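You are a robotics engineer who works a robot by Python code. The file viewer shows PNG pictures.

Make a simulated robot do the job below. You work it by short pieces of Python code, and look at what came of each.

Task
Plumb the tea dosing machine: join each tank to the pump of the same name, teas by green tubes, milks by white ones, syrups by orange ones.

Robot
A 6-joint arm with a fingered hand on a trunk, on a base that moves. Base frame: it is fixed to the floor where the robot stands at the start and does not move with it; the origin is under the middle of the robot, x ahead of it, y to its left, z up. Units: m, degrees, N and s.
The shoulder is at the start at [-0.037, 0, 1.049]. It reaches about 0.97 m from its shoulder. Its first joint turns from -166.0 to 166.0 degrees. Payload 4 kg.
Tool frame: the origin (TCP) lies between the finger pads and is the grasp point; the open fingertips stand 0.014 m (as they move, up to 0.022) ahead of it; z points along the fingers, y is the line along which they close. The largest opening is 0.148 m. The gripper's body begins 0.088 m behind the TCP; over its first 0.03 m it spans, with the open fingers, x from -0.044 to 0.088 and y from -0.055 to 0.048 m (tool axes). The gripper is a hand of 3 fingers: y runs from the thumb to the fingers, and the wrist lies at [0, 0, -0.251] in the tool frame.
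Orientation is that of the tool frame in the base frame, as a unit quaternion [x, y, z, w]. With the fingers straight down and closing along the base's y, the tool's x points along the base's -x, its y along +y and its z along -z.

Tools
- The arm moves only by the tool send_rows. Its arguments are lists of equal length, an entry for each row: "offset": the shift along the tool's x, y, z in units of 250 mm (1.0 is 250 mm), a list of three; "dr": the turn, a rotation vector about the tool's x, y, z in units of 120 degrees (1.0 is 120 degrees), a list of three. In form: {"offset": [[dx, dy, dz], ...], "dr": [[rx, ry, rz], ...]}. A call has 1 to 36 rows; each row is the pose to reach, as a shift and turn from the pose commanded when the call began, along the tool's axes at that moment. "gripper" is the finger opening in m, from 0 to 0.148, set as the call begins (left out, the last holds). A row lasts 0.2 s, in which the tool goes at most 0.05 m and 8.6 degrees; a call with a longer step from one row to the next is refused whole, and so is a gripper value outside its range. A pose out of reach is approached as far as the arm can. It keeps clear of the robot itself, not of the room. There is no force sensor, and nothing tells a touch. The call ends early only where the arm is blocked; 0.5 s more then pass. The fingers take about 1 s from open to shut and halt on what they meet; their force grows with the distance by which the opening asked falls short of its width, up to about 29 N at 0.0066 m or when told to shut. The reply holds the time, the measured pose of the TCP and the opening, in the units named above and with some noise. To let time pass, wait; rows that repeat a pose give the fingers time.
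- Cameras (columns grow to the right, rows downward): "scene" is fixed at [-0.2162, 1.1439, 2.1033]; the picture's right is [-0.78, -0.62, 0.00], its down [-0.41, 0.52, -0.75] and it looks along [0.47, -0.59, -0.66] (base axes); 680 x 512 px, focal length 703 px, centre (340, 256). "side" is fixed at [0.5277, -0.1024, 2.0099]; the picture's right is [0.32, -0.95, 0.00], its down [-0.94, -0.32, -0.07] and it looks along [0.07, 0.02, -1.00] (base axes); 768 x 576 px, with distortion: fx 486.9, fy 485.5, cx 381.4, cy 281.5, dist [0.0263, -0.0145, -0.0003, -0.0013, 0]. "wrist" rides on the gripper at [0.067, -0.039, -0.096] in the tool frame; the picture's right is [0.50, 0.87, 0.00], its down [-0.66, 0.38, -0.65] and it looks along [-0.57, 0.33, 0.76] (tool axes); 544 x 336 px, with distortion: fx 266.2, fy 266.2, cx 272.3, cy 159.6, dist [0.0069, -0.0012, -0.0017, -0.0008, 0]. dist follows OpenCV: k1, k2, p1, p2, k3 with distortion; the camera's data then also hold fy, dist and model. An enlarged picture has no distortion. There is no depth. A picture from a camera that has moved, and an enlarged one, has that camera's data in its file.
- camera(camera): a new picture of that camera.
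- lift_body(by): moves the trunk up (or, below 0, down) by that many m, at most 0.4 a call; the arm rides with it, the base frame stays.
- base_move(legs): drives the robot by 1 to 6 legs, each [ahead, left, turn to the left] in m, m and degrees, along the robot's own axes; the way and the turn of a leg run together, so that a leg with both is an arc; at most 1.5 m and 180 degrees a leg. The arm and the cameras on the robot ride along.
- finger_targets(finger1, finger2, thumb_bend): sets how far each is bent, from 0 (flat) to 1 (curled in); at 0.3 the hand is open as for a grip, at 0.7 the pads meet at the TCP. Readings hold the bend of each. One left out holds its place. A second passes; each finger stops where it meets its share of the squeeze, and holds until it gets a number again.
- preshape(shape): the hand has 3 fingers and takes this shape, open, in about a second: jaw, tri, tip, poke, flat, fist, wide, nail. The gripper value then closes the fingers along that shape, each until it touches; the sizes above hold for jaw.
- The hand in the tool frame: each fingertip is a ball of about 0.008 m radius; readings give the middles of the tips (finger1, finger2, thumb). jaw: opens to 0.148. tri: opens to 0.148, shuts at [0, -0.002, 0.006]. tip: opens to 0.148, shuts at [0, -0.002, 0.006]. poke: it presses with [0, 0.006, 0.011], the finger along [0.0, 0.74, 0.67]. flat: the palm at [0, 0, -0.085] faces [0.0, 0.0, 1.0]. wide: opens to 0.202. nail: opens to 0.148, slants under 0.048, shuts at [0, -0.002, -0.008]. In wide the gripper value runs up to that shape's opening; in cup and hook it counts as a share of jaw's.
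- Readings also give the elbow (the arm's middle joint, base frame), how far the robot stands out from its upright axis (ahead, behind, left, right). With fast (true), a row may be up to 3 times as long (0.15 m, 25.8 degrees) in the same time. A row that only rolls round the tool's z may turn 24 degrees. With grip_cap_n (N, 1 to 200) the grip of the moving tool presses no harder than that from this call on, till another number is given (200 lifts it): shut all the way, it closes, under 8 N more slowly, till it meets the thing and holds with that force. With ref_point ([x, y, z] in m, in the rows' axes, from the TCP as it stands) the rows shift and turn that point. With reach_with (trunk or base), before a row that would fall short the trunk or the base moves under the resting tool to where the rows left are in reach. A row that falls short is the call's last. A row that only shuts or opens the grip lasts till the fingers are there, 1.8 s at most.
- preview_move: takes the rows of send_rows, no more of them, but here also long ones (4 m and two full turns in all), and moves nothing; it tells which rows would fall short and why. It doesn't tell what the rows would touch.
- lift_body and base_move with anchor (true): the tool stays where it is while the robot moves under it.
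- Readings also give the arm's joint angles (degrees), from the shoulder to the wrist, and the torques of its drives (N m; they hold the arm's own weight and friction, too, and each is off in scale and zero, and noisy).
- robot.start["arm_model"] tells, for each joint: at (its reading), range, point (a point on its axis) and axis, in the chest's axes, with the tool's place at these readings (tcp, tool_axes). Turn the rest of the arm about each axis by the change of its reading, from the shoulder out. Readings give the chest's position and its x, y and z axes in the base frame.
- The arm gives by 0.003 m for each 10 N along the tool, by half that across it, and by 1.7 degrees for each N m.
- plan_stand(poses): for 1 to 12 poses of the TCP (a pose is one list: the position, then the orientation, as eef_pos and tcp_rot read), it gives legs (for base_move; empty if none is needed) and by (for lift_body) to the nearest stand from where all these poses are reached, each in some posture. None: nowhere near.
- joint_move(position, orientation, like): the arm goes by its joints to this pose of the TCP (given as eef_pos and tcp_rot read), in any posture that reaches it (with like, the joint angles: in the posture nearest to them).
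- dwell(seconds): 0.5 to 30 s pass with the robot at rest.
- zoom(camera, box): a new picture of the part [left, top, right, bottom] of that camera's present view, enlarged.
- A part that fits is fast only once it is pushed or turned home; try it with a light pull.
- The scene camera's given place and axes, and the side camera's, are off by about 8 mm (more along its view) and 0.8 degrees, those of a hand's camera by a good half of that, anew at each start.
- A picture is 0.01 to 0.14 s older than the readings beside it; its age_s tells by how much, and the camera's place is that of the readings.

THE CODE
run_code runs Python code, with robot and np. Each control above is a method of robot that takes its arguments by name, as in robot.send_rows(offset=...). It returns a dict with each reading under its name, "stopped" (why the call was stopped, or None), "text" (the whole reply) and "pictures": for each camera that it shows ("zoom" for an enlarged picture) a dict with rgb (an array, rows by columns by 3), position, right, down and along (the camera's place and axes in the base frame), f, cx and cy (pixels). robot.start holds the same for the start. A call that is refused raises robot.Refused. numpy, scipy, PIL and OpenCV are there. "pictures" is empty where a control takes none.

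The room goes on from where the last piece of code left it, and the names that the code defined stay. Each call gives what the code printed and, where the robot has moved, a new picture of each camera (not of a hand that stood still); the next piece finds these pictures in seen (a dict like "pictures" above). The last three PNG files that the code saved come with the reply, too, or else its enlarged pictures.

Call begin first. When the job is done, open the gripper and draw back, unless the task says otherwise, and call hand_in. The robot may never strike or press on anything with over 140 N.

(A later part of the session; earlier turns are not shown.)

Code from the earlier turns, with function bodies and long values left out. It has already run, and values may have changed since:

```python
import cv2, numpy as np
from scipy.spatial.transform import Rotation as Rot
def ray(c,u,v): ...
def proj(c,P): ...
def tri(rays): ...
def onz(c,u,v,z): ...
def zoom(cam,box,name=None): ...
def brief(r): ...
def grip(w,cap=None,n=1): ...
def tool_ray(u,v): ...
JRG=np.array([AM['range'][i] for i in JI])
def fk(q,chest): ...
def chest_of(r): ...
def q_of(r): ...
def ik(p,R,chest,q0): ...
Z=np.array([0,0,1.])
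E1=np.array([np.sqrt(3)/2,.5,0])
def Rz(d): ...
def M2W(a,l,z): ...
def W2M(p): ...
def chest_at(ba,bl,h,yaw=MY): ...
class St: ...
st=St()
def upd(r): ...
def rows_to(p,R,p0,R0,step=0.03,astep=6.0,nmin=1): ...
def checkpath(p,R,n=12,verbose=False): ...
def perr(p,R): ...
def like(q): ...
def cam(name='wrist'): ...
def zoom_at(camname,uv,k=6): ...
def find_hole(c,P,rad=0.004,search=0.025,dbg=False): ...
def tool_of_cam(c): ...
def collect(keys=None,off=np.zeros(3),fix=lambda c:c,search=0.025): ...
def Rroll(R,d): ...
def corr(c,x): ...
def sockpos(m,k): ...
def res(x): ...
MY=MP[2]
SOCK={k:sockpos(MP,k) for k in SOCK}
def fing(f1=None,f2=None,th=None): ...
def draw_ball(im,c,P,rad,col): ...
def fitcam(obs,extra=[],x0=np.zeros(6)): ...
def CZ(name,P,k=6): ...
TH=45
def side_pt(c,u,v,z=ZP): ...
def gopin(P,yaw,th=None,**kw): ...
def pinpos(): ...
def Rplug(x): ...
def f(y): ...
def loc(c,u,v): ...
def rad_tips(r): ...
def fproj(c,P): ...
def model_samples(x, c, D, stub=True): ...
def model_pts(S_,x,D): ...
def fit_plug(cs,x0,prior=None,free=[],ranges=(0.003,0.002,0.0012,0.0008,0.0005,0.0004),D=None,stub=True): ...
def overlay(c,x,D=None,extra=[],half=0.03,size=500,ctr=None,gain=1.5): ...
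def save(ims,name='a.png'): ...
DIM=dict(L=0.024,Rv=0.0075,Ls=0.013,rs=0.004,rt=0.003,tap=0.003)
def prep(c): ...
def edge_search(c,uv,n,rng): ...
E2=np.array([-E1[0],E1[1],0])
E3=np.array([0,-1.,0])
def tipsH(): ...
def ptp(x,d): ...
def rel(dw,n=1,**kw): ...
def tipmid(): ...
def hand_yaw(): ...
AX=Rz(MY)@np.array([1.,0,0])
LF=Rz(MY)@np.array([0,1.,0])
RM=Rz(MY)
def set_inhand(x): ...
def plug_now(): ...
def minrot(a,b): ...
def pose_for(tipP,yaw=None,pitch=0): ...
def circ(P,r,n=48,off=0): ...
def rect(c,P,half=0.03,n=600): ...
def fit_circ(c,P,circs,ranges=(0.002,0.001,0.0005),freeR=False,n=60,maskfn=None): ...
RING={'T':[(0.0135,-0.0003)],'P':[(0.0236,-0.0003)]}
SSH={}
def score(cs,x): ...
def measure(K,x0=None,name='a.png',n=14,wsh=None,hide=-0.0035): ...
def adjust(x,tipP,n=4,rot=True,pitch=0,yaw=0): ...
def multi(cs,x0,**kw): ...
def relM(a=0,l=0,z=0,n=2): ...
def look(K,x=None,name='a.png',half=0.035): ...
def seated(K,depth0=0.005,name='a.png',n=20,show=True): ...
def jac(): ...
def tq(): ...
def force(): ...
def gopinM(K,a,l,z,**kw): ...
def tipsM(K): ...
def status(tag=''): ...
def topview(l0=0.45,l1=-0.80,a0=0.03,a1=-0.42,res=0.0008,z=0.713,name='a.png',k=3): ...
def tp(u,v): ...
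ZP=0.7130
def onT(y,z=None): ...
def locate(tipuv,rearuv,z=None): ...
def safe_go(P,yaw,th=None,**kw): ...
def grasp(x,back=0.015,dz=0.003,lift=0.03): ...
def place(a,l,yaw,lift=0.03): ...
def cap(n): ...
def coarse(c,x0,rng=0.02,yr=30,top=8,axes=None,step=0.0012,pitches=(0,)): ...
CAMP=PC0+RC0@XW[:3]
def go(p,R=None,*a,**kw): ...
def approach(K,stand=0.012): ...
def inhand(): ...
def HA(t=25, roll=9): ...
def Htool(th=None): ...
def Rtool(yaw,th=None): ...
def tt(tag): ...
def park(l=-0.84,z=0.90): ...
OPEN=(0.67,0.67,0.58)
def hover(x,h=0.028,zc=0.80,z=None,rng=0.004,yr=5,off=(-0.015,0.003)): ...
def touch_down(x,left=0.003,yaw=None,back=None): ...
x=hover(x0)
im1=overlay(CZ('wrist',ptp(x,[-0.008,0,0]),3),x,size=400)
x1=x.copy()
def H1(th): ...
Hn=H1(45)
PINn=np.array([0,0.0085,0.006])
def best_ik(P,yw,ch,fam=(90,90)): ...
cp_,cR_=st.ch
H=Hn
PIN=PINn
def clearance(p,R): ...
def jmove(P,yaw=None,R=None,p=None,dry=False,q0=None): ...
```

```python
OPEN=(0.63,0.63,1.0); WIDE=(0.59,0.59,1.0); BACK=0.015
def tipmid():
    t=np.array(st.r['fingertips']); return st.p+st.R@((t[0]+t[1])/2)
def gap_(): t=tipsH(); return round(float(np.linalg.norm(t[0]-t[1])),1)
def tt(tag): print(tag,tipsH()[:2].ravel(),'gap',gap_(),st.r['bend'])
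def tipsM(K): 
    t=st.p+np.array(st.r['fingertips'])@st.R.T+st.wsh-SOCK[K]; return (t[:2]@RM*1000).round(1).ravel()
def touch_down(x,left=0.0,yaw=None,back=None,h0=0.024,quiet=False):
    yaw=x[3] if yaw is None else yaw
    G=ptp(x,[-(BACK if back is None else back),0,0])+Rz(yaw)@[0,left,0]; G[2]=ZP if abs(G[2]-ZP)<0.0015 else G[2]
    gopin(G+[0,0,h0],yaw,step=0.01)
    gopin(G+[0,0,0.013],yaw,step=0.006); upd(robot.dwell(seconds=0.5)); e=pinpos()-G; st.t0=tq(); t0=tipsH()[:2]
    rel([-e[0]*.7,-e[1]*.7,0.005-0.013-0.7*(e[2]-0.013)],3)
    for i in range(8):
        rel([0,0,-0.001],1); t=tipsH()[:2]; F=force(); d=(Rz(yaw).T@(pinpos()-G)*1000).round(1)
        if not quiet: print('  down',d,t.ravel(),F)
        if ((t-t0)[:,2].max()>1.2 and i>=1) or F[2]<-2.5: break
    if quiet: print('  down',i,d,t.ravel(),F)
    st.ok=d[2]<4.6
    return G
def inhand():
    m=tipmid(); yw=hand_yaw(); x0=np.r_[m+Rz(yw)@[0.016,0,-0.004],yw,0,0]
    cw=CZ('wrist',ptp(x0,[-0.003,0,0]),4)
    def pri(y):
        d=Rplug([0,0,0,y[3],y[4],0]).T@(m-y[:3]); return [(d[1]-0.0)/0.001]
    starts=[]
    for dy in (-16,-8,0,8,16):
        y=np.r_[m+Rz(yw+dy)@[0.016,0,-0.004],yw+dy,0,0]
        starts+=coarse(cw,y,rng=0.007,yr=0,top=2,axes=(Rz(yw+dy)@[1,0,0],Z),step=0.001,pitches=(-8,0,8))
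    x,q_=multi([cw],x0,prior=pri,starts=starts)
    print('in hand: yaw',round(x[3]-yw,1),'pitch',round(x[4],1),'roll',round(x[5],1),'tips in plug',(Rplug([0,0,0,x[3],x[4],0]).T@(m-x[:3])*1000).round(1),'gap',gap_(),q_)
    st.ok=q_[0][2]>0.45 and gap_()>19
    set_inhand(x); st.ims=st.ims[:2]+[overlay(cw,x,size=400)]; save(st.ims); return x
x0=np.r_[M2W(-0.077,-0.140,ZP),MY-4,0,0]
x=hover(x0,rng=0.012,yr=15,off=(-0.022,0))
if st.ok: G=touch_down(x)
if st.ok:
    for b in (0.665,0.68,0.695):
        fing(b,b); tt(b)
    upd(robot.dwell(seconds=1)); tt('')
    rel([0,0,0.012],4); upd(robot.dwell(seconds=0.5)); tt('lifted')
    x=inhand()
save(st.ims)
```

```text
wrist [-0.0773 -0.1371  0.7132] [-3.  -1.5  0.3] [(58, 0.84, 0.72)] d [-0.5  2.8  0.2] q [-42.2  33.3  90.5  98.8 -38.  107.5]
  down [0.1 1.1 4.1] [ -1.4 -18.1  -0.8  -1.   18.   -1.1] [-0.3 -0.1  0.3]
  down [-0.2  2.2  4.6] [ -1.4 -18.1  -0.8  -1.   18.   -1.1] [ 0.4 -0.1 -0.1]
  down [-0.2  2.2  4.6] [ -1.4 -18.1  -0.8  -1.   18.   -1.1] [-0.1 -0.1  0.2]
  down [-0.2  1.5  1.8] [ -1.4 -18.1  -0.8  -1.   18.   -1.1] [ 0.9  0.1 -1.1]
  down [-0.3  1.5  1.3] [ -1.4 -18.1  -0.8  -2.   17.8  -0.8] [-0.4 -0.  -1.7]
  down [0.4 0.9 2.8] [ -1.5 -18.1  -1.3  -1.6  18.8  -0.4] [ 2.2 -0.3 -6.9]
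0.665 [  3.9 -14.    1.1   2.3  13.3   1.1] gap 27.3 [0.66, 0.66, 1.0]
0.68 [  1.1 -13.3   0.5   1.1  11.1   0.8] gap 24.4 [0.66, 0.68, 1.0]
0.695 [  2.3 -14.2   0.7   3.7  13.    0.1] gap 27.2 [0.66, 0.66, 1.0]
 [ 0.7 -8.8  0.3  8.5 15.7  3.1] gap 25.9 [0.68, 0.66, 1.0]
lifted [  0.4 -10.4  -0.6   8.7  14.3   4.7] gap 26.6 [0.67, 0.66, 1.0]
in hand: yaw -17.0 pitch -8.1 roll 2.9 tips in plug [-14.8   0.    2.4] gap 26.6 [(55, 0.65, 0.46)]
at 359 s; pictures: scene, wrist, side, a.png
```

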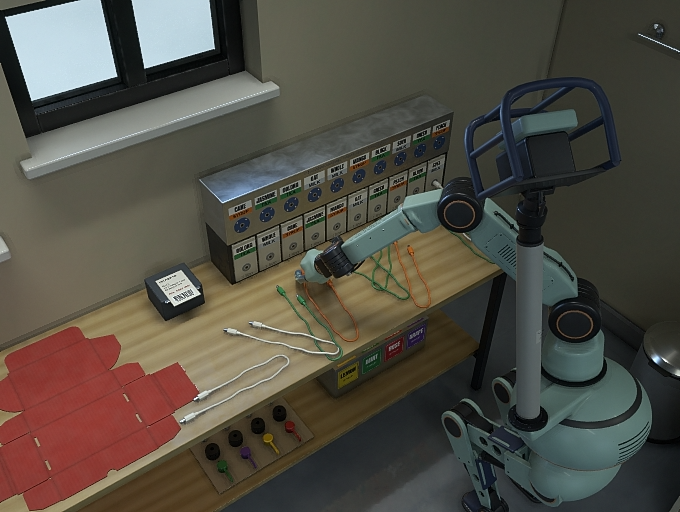

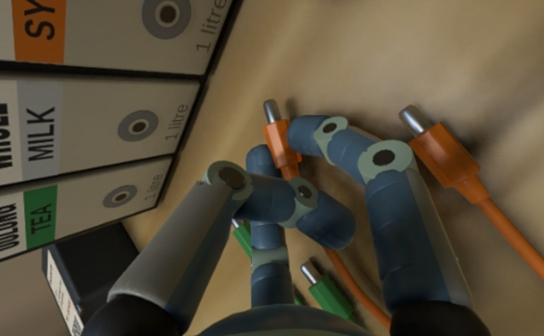

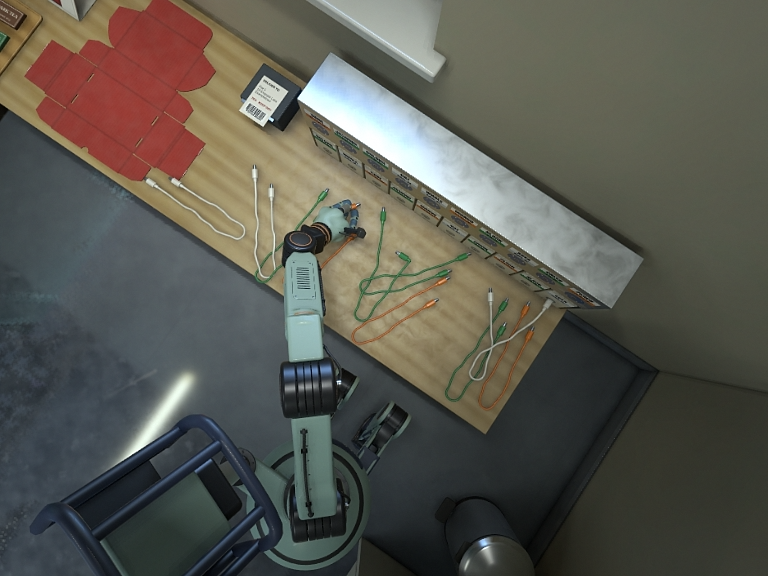

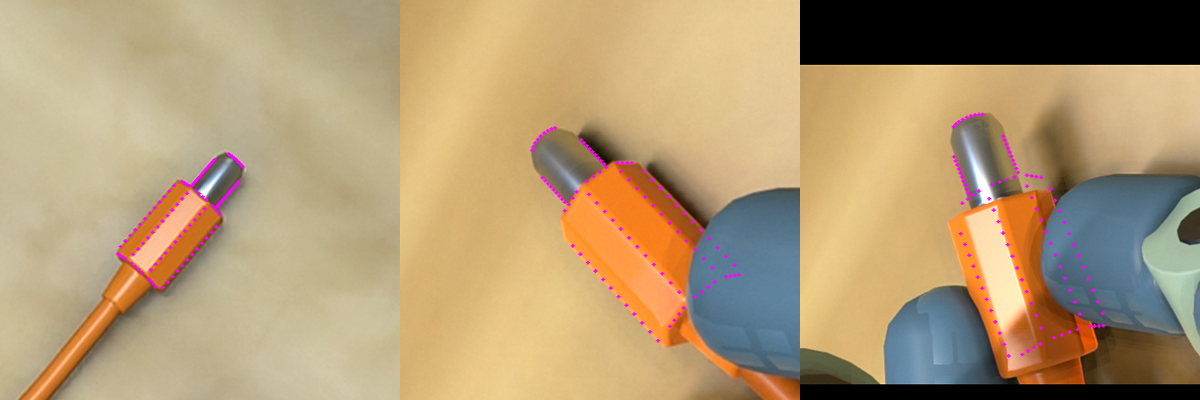

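```python
for b in (0.68,0.675):
    fing(b,b); tt(b)
    for i in range(2): upd(robot.dwell(seconds=0.8)); tt('  ')
x=inhand()
```

```text
0.68 [ 2.8 -9.4  2.7  0.1 10.4  0.9] gap 20.1 [0.69, 0.67, 1.0]
   [  1.3 -11.8   2.5   1.3  10.6   0.9] gap 22.5 [0.68, 0.68, 1.0]
   [ 1.6 -9.5  2.1  1.3 10.6  0.9] gap 20.1 [0.69, 0.68, 1.0]
0.675 [ -0.8 -10.7   3.1   1.   11.    1.1] gap 21.9 [0.68, 0.67, 1.0]
   [ 0.8 -6.3  2.8  1.1 12.1  0.9] gap 18.5 [0.7, 0.67, 1.0]
   [-0.1 -0.4  2.2  1.1 12.1  0.9] gap 12.6 [0.71, 0.67, 1.0]
in hand: yaw 2.9 pitch 11.4 roll -13.0 tips in plug [-12.7  -0.   -2. ] gap 12.6 [(72, 0.14, 0.14)]
at 366 s; pictures: scene, wrist, side, a.png
```

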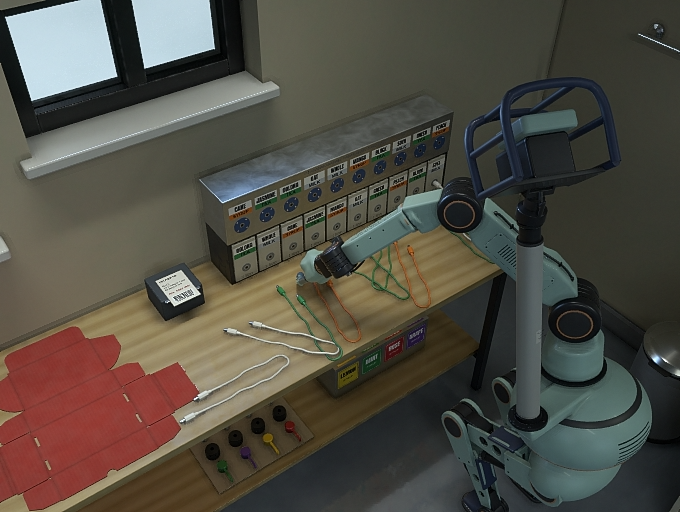

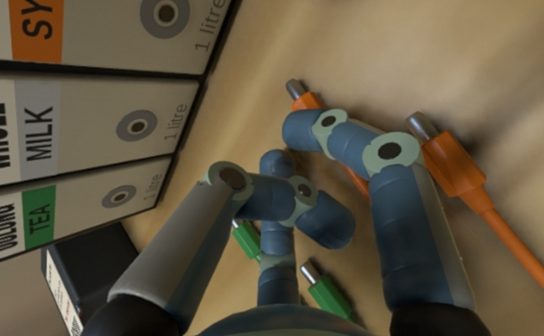

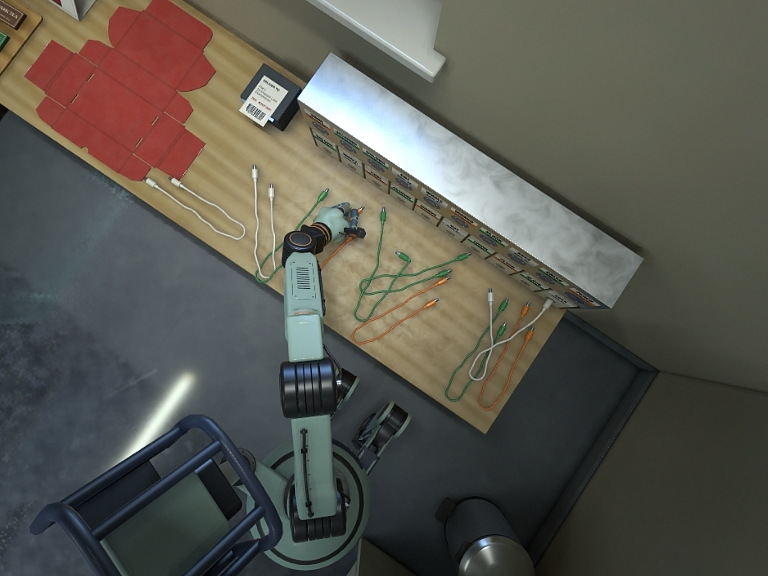

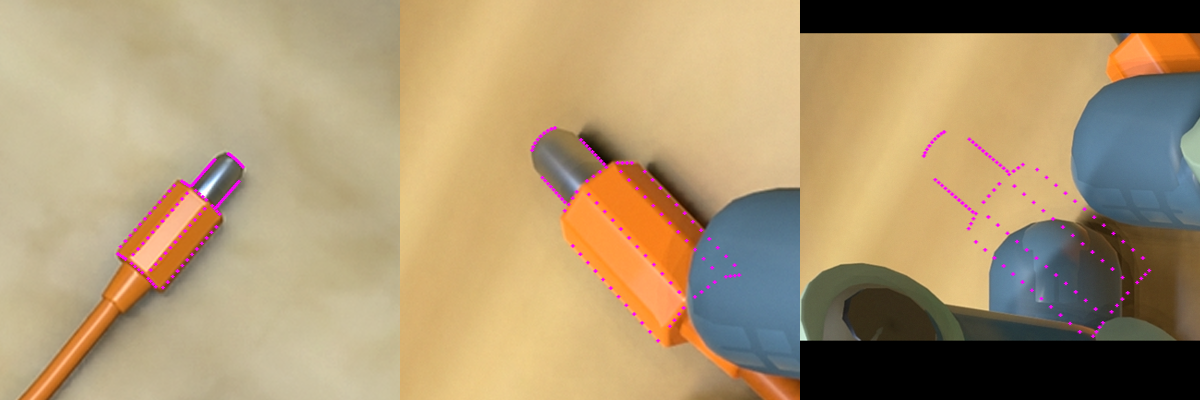

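```python
def raw(tag): print(tag,(np.array(st.r['fingertips'])*1000).round(1).ravel(),st.r['bend'],st.r['joint torques'][-1])
rel([0,0,0.04],3); raw('up')
for i in range(4): upd(robot.dwell(seconds=0.8)); raw('  ')
fing(0.63,0.63); raw(0.63)
for i in range(2): upd(robot.dwell(seconds=0.8)); raw('  ')
fing(0.68,0.68); raw(0.68)
for i in range(4): upd(robot.dwell(seconds=0.8)); raw('  ')
fing(0.75,0.75); raw(0.75)
for i in range(4): upd(robot.dwell(seconds=0.8)); raw('  ')
fing(0.63,0.63); raw(0.63)
for i in range(2): upd(robot.dwell(seconds=0.8)); raw('  ')
print(st.r['text'])
```

```text
up [ 12.    7.5   6.4 -12.1   7.1   6.1  -0.1  28.  -37.5] [0.67, 0.67, 1.0] 0.03
   [ 12.    7.5   6.4 -12.1   7.1   6.1  -0.1  28.  -37.5] [0.67, 0.67, 1.0] 0.06
   [ 12.    7.5   6.4 -12.1   7.1   6.1  -0.1  28.3 -39.1] [0.67, 0.67, 1.0] 0.06
   [ 12.    7.5   6.4 -12.1   7.1   6.1  -0.4  28.1 -39.7] [0.67, 0.67, 1.0] 0.06
   [ 12.    7.5   6.4 -12.1   7.1   6.1  -0.4  28.1 -39.7] [0.67, 0.67, 1.0] 0.06
0.63 [ 18.4  10.2   6.3 -18.5   9.8   5.9  -0.3  28.3 -37.6] [0.63, 0.63, 1.0] 0.06
   [ 18.4  10.2   6.3 -18.5   9.8   5.9  -0.3  28.3 -37.6] [0.63, 0.63, 1.0] 0.04
   [ 18.4  10.2   6.3 -18.5   9.8   5.9  -0.3  28.3 -37.6] [0.63, 0.63, 1.0] 0.06
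0.68 [ 10.1   5.6   6.3  -9.8   6.6   4.9  -0.1  28.2 -41.2] [0.68, 0.68, 1.0] 0.07
   [ 10.1   5.6   6.3  -9.8   6.6   4.9  -0.5  28.  -38.8] [0.68, 0.68, 1.0] 0.05
   [ 10.1   5.6   6.3  -9.8   6.6   4.9  -0.4  27.3 -38.5] [0.68, 0.68, 1.0] 0.06
   [ 10.1   5.6   6.3  -9.8   6.6   4.9   0.3  28.1 -38.9] [0.68, 0.68, 1.0] 0.06
   [ 10.1   5.6   6.3  -9.8   6.6   4.9  -0.6  28.1 -39.9] [0.68, 0.68, 1.0] 0.06
0.75 [  6.2   1.2   2.9  -6.3   0.5   2.4   0.   27.3 -39.4] [0.72, 0.72, 1.0] 0.06
   [  6.2   1.2   2.9  -6.3   0.5   2.4  -0.2  27.2 -39.8] [0.72, 0.72, 1.0] 0.06
   [  6.2   1.2   2.9  -6.3   0.5   2.4  -0.2  27.2 -39.8] [0.72, 0.72, 1.0] 0.06
   [  6.2   1.2   2.9  -6.3   0.5   2.4   0.6  28.  -39.2] [0.72, 0.72, 1.0] 0.04
   [  6.2   1.2   2.9  -6.3   0.5   2.4   0.7  28.1 -38.5] [0.72, 0.72, 1.0] 0.06
0.63 [ 18.   10.    5.8 -17.9  10.5   6.2   0.5  27.3 -38.8] [0.63, 0.63, 1.0] 0.07
   [ 18.   10.    5.8 -17.9  10.5   6.2  -0.1  28.3 -37.4] [0.63, 0.63, 1.0] 0.06
   [ 18.   10.    5.8 -17.9  10.5   6.2  -0.1  28.3 -37.4] [0.63, 0.63, 1.0] 0.05
time_s: 384.3
eef_pos: [0.767, 0.0614, 0.7752]
tcp_rot: [-0.542, 0.749, -0.311, 0.221]
width: 0.0365
shape: fingers
bend: [0.63, 0.63, 1.0]
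fingertips: [[0.018, 0.01, 0.0058], [-0.0179, 0.0105, 0.0062], [-0.0001, 0.0283, -0.0374]]
joint angles: [-41.0, 32.9, 0.0, 85.7, 105.4, -37.5, 97.5]
joint torques: [-3.12, -20.52, -0.19, -6.62, -0.35, -0.18, 0.05]
elbow: [0.3455, -0.0317, 1.136]
trunk travel left (down, up): [-0.048, 0.269]
robot x, y, heading: [0.0921, -0.1191, -16.0]
stands out: [0.613, 0.314, 0.417, 0.26]
chest position: [0.0427, -0.1048, 0.9011]
chest axes: [[0.9359, -0.2615, -0.2361], [0.2691, 0.9631, 0.0], [0.2274, -0.0635, 0.9717]]
at 384 s; pictures: scene, wrist, side
```

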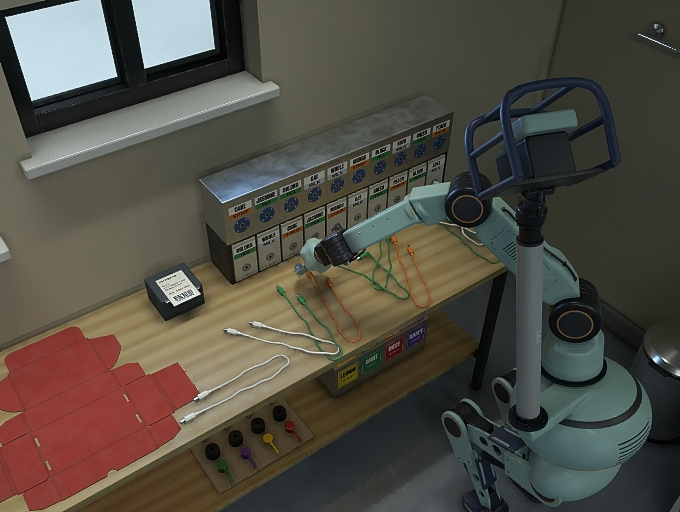

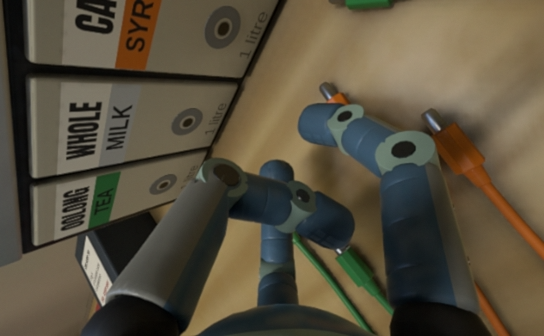

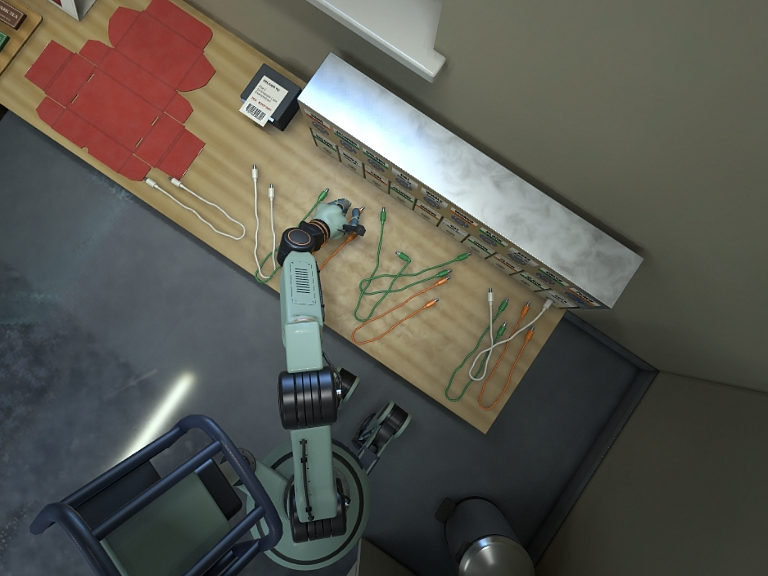

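```python
def setTH(t):
    global H,TH
    yw=hand_yaw(); P=pinpos(); TH=t; H=H1(t); gopin(P,yw)
relM(-30,0,20,3); setTH(57); print(st.q)
def trial(x0,recipe,capn=200,up=0.0007,rng=0.015,wig=True):
    x=hover(x0,rng=rng,yr=25,off=(-0.022,0))
    if not st.ok: save(st.ims); return x
    touch_down(x,quiet=True)
    if not st.ok: return x
    rel([0,0,up],1,grip_cap_n=capn)
    for b in recipe: fing(*b); tt(b)
    upd(robot.dwell(seconds=1)); tt('  wait')
    rel([0,0,0.014],4); upd(robot.dwell(seconds=0.5)); tt('  lifted')
    if gap_()<19: return x
    x=inhand()
    if wig:
        P=pinpos(); yw=hand_yaw()
        for dy in (18,-18,0):
            gopin(P,yw+dy,astep=4); tt('  yaw %d'%dy)
        x=inhand()
    return x
def putdown():
    x=plug_now(); rel([0,0,-(x[2]-ZP-0.001)],3); fing(*OPEN); rel([0,0,0.02],2); x[2]=ZP; x[4]=0; x[5]=0; return x
x0=np.r_[M2W(-0.072,-0.152,ZP),MY-12,0,0]
x=trial(x0,[(0.72,0.72)],rng=0.02)
```

```text
[-40.6  29.9  81.1 133.  -41.8  72. ]
wrist [-0.0748 -0.155   0.7131] [-13.1  -1.2   4.5] [(69, 0.83, 0.71)] d [-2.2 -3.5  0.1] q [-40.1  36.   77.6 128.5 -44.5  83.9]
  down 3 [-1.7 -0.6  0.8] [ -0.6 -17.7   0.8  -2.3  17.8  -0.4] [-0.4 -0.  -2.3]
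(0.72, 0.72) [  4.8 -11.4   0.4   2.9  14.1   0.2] gap 25.6 [0.66, 0.66, 1.0]
  wait [  4.6 -11.8   0.2   2.9  14.1   0.2] gap 26.0 [0.67, 0.65, 1.0]
  lifted [  4.6 -11.8   0.2   2.8  15.1  -0.9] gap 27.0 [0.67, 0.65, 1.0]
in hand: yaw 7.5 pitch -0.0 roll 2.1 tips in plug [-15.1   0.   -0.4] gap 27.0 [(58, 0.9, 0.73)]
  yaw 18 [  4.6 -11.8   0.2   2.8  15.1  -0.9] gap 27.0 [0.67, 0.65, 1.0]
  yaw -18 [  4.9 -12.    2.2   2.8  15.1  -0.9] gap 27.4 [0.67, 0.65, 1.0]
  yaw 0 [  4.9 -12.    2.2   2.8  15.1  -0.9] gap 27.4 [0.67, 0.65, 1.0]
in hand: yaw 9.1 pitch 1.9 roll -0.9 tips in plug [-14.    0.6   2. ] gap 27.4 [(58, 0.97, 0.75)]
at 404 s; pictures: scene, wrist, side, a.png
```

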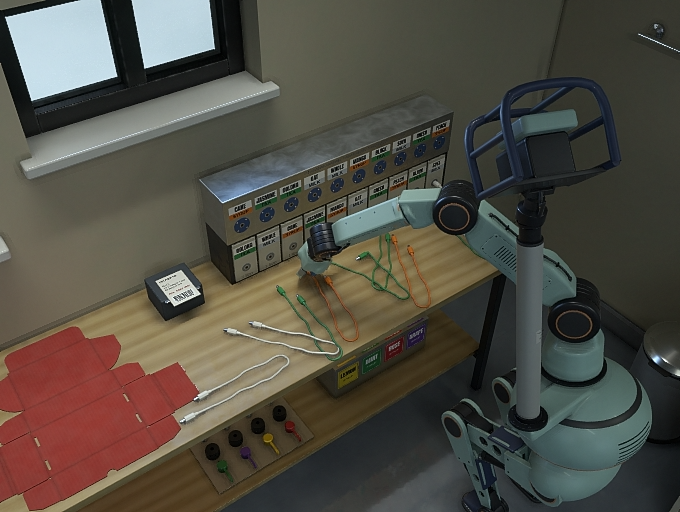

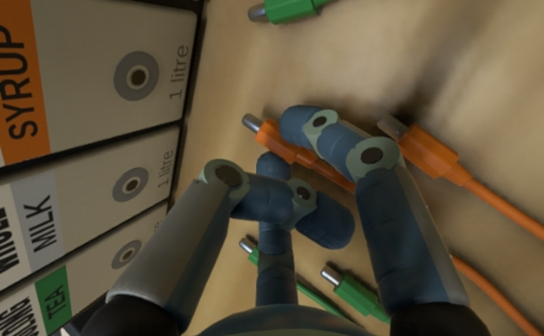

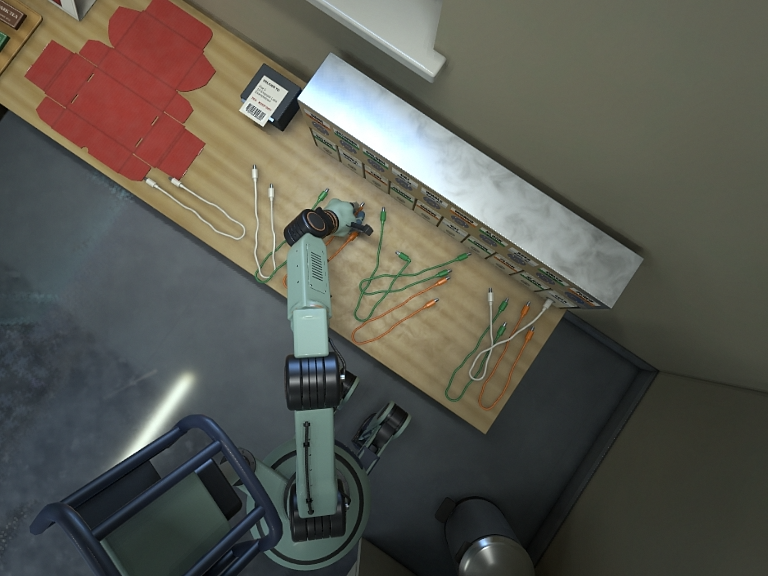

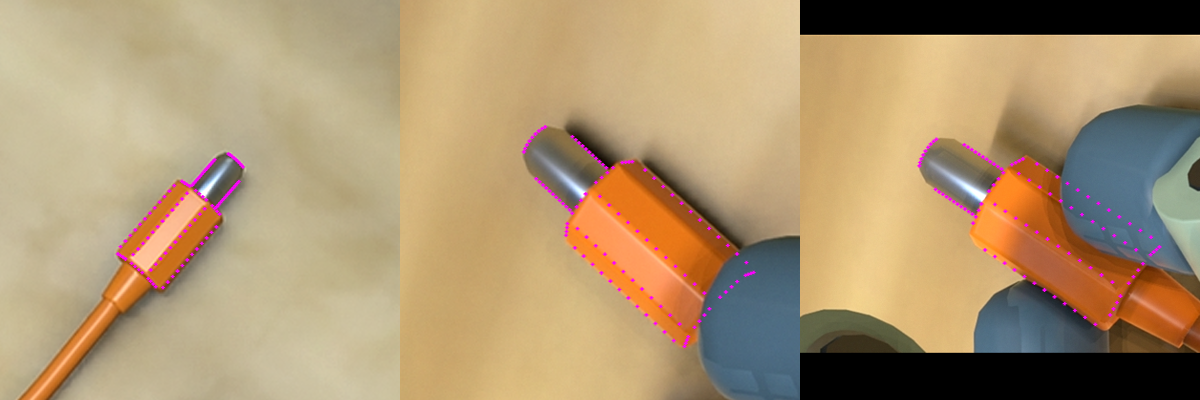

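```python
K=('T',2); rel(0.03*Z,3)
def measure(K,x0=None,name='a.png',wsh=None,hide=-0.001):
    x0=plug_now() if x0 is None else x0
    ctr=(ptp(x0,[-0.018,0,0])+SOCK[K])/2
    cw=CZ('wrist',ctr,3.3); cs=CZ('side',ctr); cs['position']=cs['position']+SSH[K]
    if wsh is None:
        h=find_hole(cw,SOCK[K],rad=0.0044,search=0.006); P=SOCK[K]
        if h is not None:
            o,d=ray(cw,h[0]+.5,h[1]+.5); P=o+d*((SOCK[K]-o)@d)
        else: P=P+fit_circ(cw,P,RING[K[0]],ranges=(0.003,0.0015,0.0007))[0]
        sh,dr,qc=fit_circ(cw,P,[(0.00443,0),(0.0066,-0.0003)],ranges=(0.0004,0.0003) if h is not None else (0.0008,0.0005,0.0003))
        wsh=SOCK[K]-(P+sh)
    else: qc=None;h=0
    cw['position']=cw['position']+wsh; st.wsh=wsh
    x0=x0.copy(); x0[:3]+=wsh; m=tipmid()+wsh
    pri=lambda y:[(Rplug([0,0,0,y[3],y[4],0]).T@(m-y[:3]))[1]/0.0015]
    starts=[x0]
    for dy in (-10,-5,0,5,10):
        y=x0.copy(); y[3]+=dy; y[:3]=m+Rz(dy)@(x0[:3]-m)
        starts+=coarse(cw,y,rng=0.005,yr=0,top=2,axes=(AX,Z),step=0.001,pitches=(-6,0,6))
    xw,qw=multi([cw],x0,prior=pri,starts=starts)
    prep(cs); pts=np.array([ptp(xw,[a,l,0.007]) for a in (hide,-0.04) for l in (-0.02,0.02)])
    cv2.fillConvexPoly(cs['mask'],cv2.convexHull(fproj(cs,pts).astype(np.int32)),1)
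    g=cs['lab']; hand=((g[...,1]>g[...,0]*1.08)&(g[...,2]>g[...,0]*1.0)&(g[...,1]>70)&(g[...,1]<g[...,0]*1.45)).astype(np.uint8)
    cs['mask']|=cv2.dilate(cv2.morphologyEx(hand,cv2.MORPH_OPEN,np.ones((7,7),np.uint8)),np.ones((5,5),np.uint8))
    d=xw[:3]-cw['position']; d/=np.linalg.norm(d)
    starts=[xw+np.r_[d*t,0,0,0] for t in np.arange(-0.0045,0.0046,0.0015)]
    x,q_=multi([cw,cs],xw,starts=starts,ranges=(0.001,0.0008,0.0005,0.0005))
    e=RM.T@(ptp(x,[DIM['Ls'],0,0])-SOCK[K])
    print('tip-socket mm',(e*1000).round(2),'yaw',round(x[3]-MY,1),'pitch',round(x[4],1),'roll',round(x[5],1),q_,'hole',h is not None,qc and round(qc,2),'wsh',(RM.T@wsh*1000).round(1),'wrist only',(RM.T@(ptp(xw,[DIM['Ls'],0,0])-SOCK[K])*1000).round(1),(xw[3:5]-[MY,0]).round(1),qw[0][2])
    ex=[(circ(SOCK[K],0.00443,24),(255,255,0)),(circ(SOCK[K],RING[K[0]][0][0],48,-0.0003),(0,255,255))]
    st.ims=[overlay(c,x,extra=ex,ctr=ptp(x,[0.004,0,0]),size=520,half=0.03) for c in (cw,cs)]
    if name: save(st.ims,name)
    st.cw,st.cs=cw,cs; st.qm=q_
    return x,e
x,e=approach(K)
```

```text
at socket [  4.9 -12.    2.2   2.8  15.1  -0.9] gap 27.4 [0.67, 0.65, 1.0]
[-35.   41.1  63.1 139.9 -46.4  64.7]
tip-socket mm [-11.21   0.62   0.16] yaw 0.1 pitch 1.9 roll -0.5 [(56, 0.93, 0.77), (35, 0.54, 0.53)] hole True 0.95 wsh [ 1.1 -1.1  0. ] wrist only [-11.3   0.5   0.4] [0.2 1.8] 0.78
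at 408 s; pictures: scene, wrist, side, a.png
```

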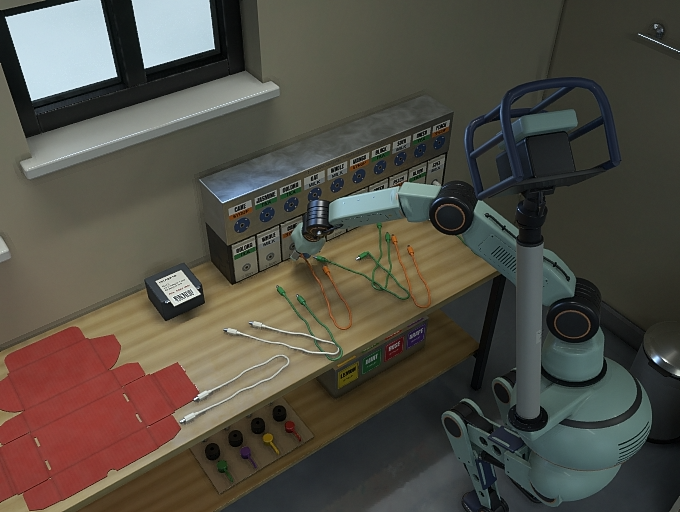

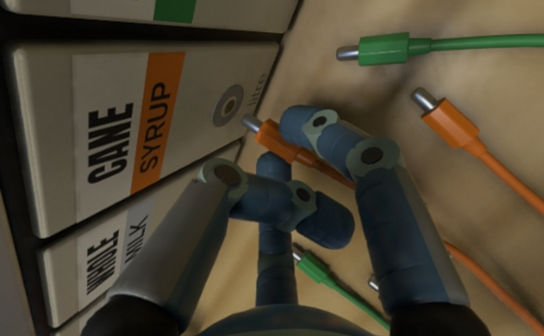

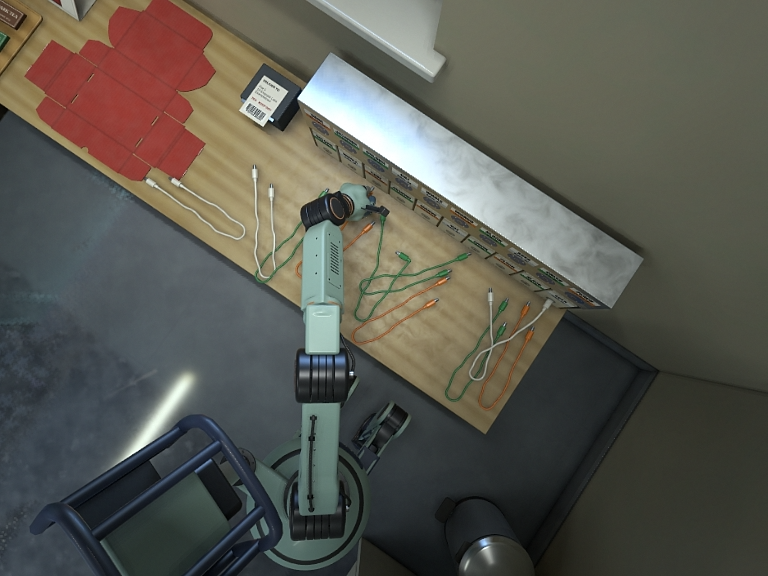

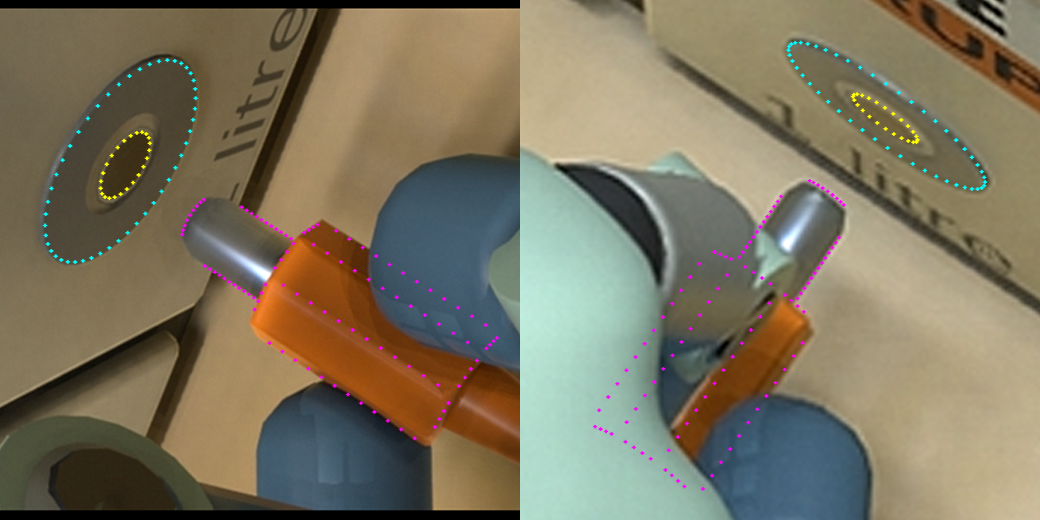

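```python
def status(tag=''): print(tag,'tip',(RM.T@(ptp(plug_now(),[DIM['Ls'],0,0])+st.wsh-SOCK[K])*1000).round(1),'tips',tipsH()[:2].ravel(),'F',force())
def depth(): return float((ptp(plug_now(),[DIM['Ls'],0,0])+st.wsh-SOCK[K])@AX*1000)
adjust(x,SOCK[K]-0.0045*AX); x,e=measure(K,name='b.png')
xx=x.copy(); xx[:3]-=st.wsh; set_inhand(xx); st.t0=tq()
relM(2,-e[1]*1000,-e[2]*1000); status()
for i in range(9):
    F=force(); k=1 if depth()>3 else 0
    relM(2.5,k*np.clip(-F[1]*0.15,-.7,.7),k*np.clip(-F[2]*0.1,-.5,.5),n=2); status()
    if force()[0]>11 or gap_()<20: break
upd(robot.dwell(seconds=0.5)); xs,gap=seated(K,depth()/1000)
```

```text
tip-socket mm [-4.06 -0.33 -0.13] yaw -0.8 pitch 2.0 roll -1.0 [(66, 0.91, 0.75), (41, 0.44, 0.42)] hole False 0.93 wsh [ 1.2 -1.9 -0.5] wrist only [-4.5 -0.9  0.8] [-0.1  0.6] 0.78
 tip [-2.6 -0.2 -1.2] tips [  4.9 -12.    2.2   2.8  15.1  -0.9] F [-0.1  0.   0. ]
 tip [ 0.7  0.5 -0.8] tips [  4.9 -12.    2.2   2.8  15.1  -0.9] F [ 0.8 -0.  -0.5]
 tip [ 3.1 -0.5 -0.6] tips [  4.9 -12.    2.2   2.5  14.9  -0.4] F [ 1.3  0.1 -0.1]
 tip [ 3.8 -0.3 -1.3] tips [  4.5 -11.2   1.3   2.5  14.9  -0.4] F [2.5 0.2 0. ]
 tip [ 7.2 -0.6 -0.5] tips [  4.6 -12.4   1.1   1.9  13.9  -1.3] F [4.2 0.2 0. ]
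 tip [ 9.9  1.  -0.5] tips [  4.6 -12.4   1.1   0.8  13.8  -1.6] F [ 3.9  0.  -0.2]
 tip [11.8 -0.4 -0.8] tips [  4.6 -12.4   1.1   0.8  13.8  -1.6] F [ 4.  -0.2  0.1]
 tip [12.7 -0.1  0.2] tips [  4.6 -12.4   1.1  -0.1  14.7  -2.8] F [ 5.1  0.2 -0.5]
 tip [16.   0.5  0. ] tips [  4.6 -12.4   1.1  -0.1  14.7  -2.8] F [ 5.4  0.3 -0.6]
 tip [17.3  0.8  0.2] tips [  5.2 -11.9  -0.2  -0.1  14.7  -2.8] F [9.1 0.4 0.1]
gap mm 1.3 yaw 4.8 pitch -6.7 roll -4.6 [(24, 0.75)] ring 0.7 [ 1.7 -1.6 -0.2]
at 417 s; pictures: scene, wrist, side, b.png, a.png
```

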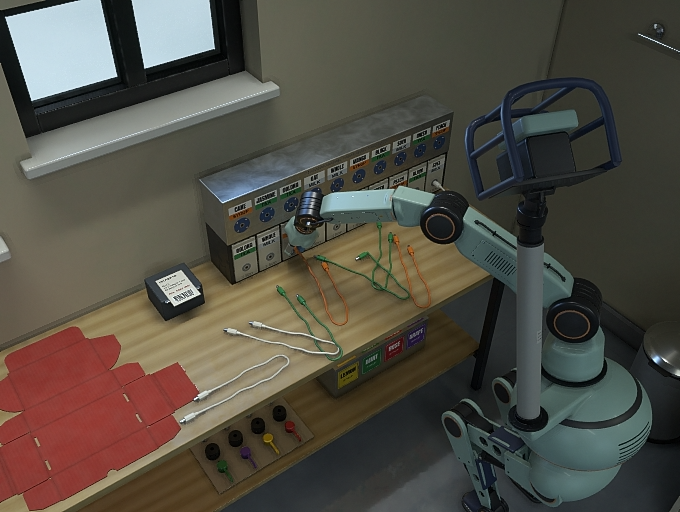

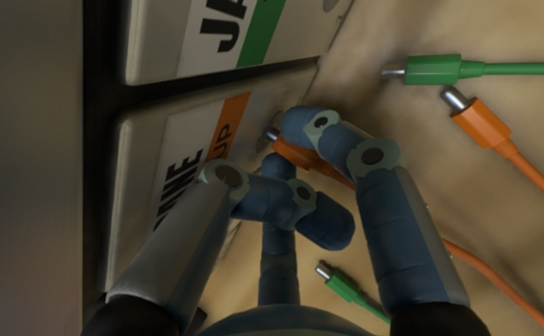

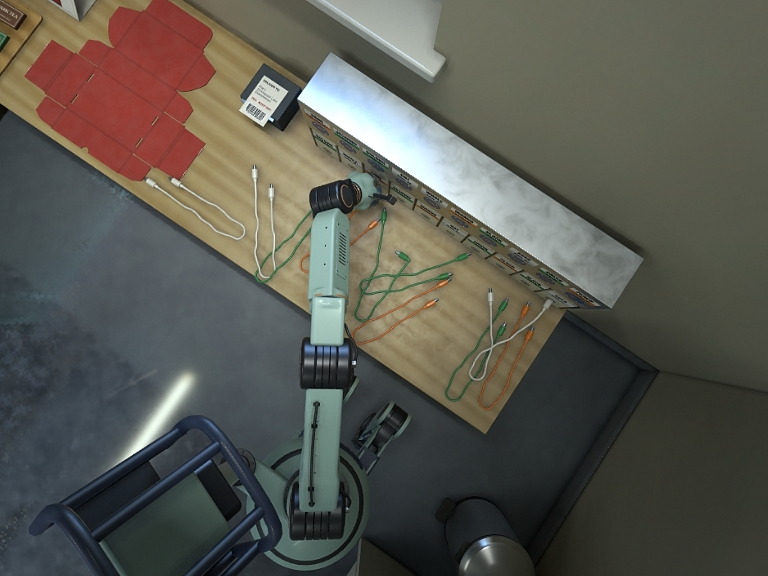

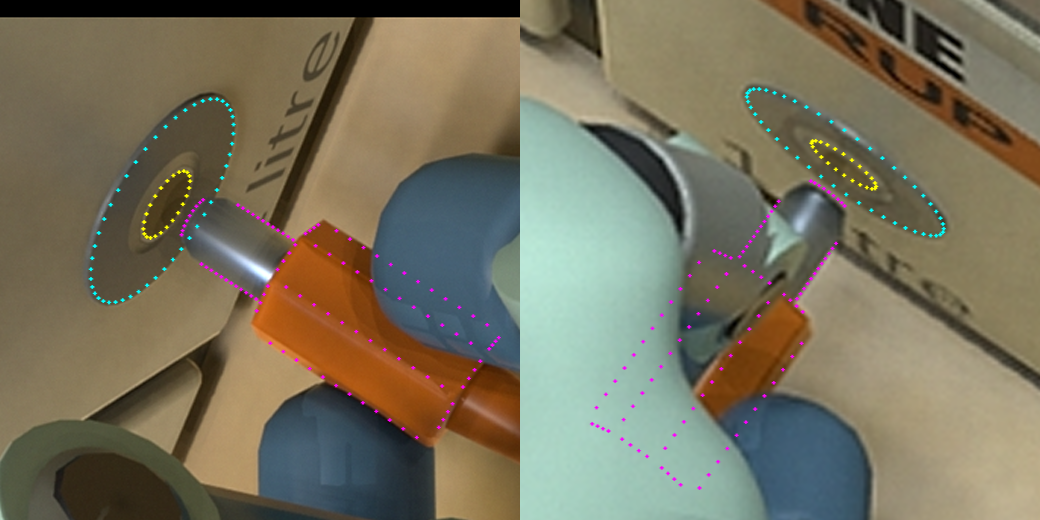

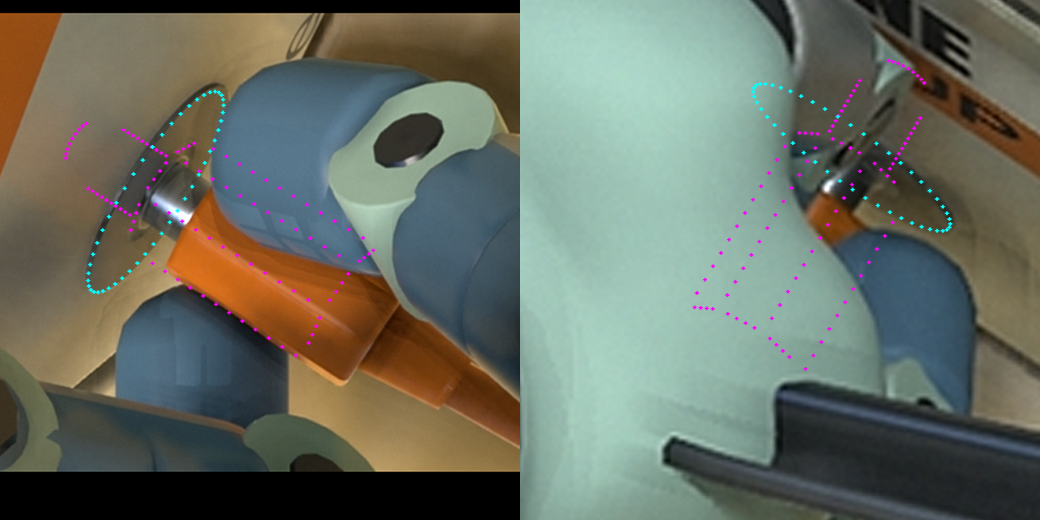

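```python
relM(-2,0,0,1); fing(*OPEN); relM(-15,0,0,3)
gopinM(K,-52,0,2,step=0.006); upd(robot.dwell(seconds=0.5))
xs,gap=seated(K,0.006,name=None); im1=st.ims
gopinM(K,-gap*1000-24-5-4,0,-1.5+ (ptp(xs,[-0.029,0,0])[2]-SOCK[K][2])*1000*0.5,step=0.005); upd(robot.dwell(seconds=0.5)); st.t0=tq()
def status(tag=''): print(tag,'tips',tipsM(K),'gap',gap_(),'F',force())
status()
for i in range(3): fing(0.76,0.76); status()
save(np.vstack([np.hstack(im1),np.hstack(look(K,xs,name=None))]))
```

```text
gap mm 2.0 yaw -9.6 pitch 19.0 roll 10.0 [(56, 0.46)] ring 0.2 [ 0.7 -1.1 -0.3]
 tips [-36.6 -19.8  -6.4 -38.1  15.7  -7.3] gap 35.5 F [0. 0. 0.]
 tips [-34.6  -9.8  -3.3 -34.7   7.4  -3.4] gap 17.2 F [ 6.1 -0.6  3.4]
 tips [-35.3  -8.7  -2.9 -34.9   8.3  -2.6] gap 17.0 F [ 6.8 -0.7  2.4]
 tips [-35.5  -8.6  -3.  -35.    8.4  -2.7] gap 17.0 F [ 7.1 -0.7  2.6]
at 427 s; pictures: scene, wrist, side, a.png
```

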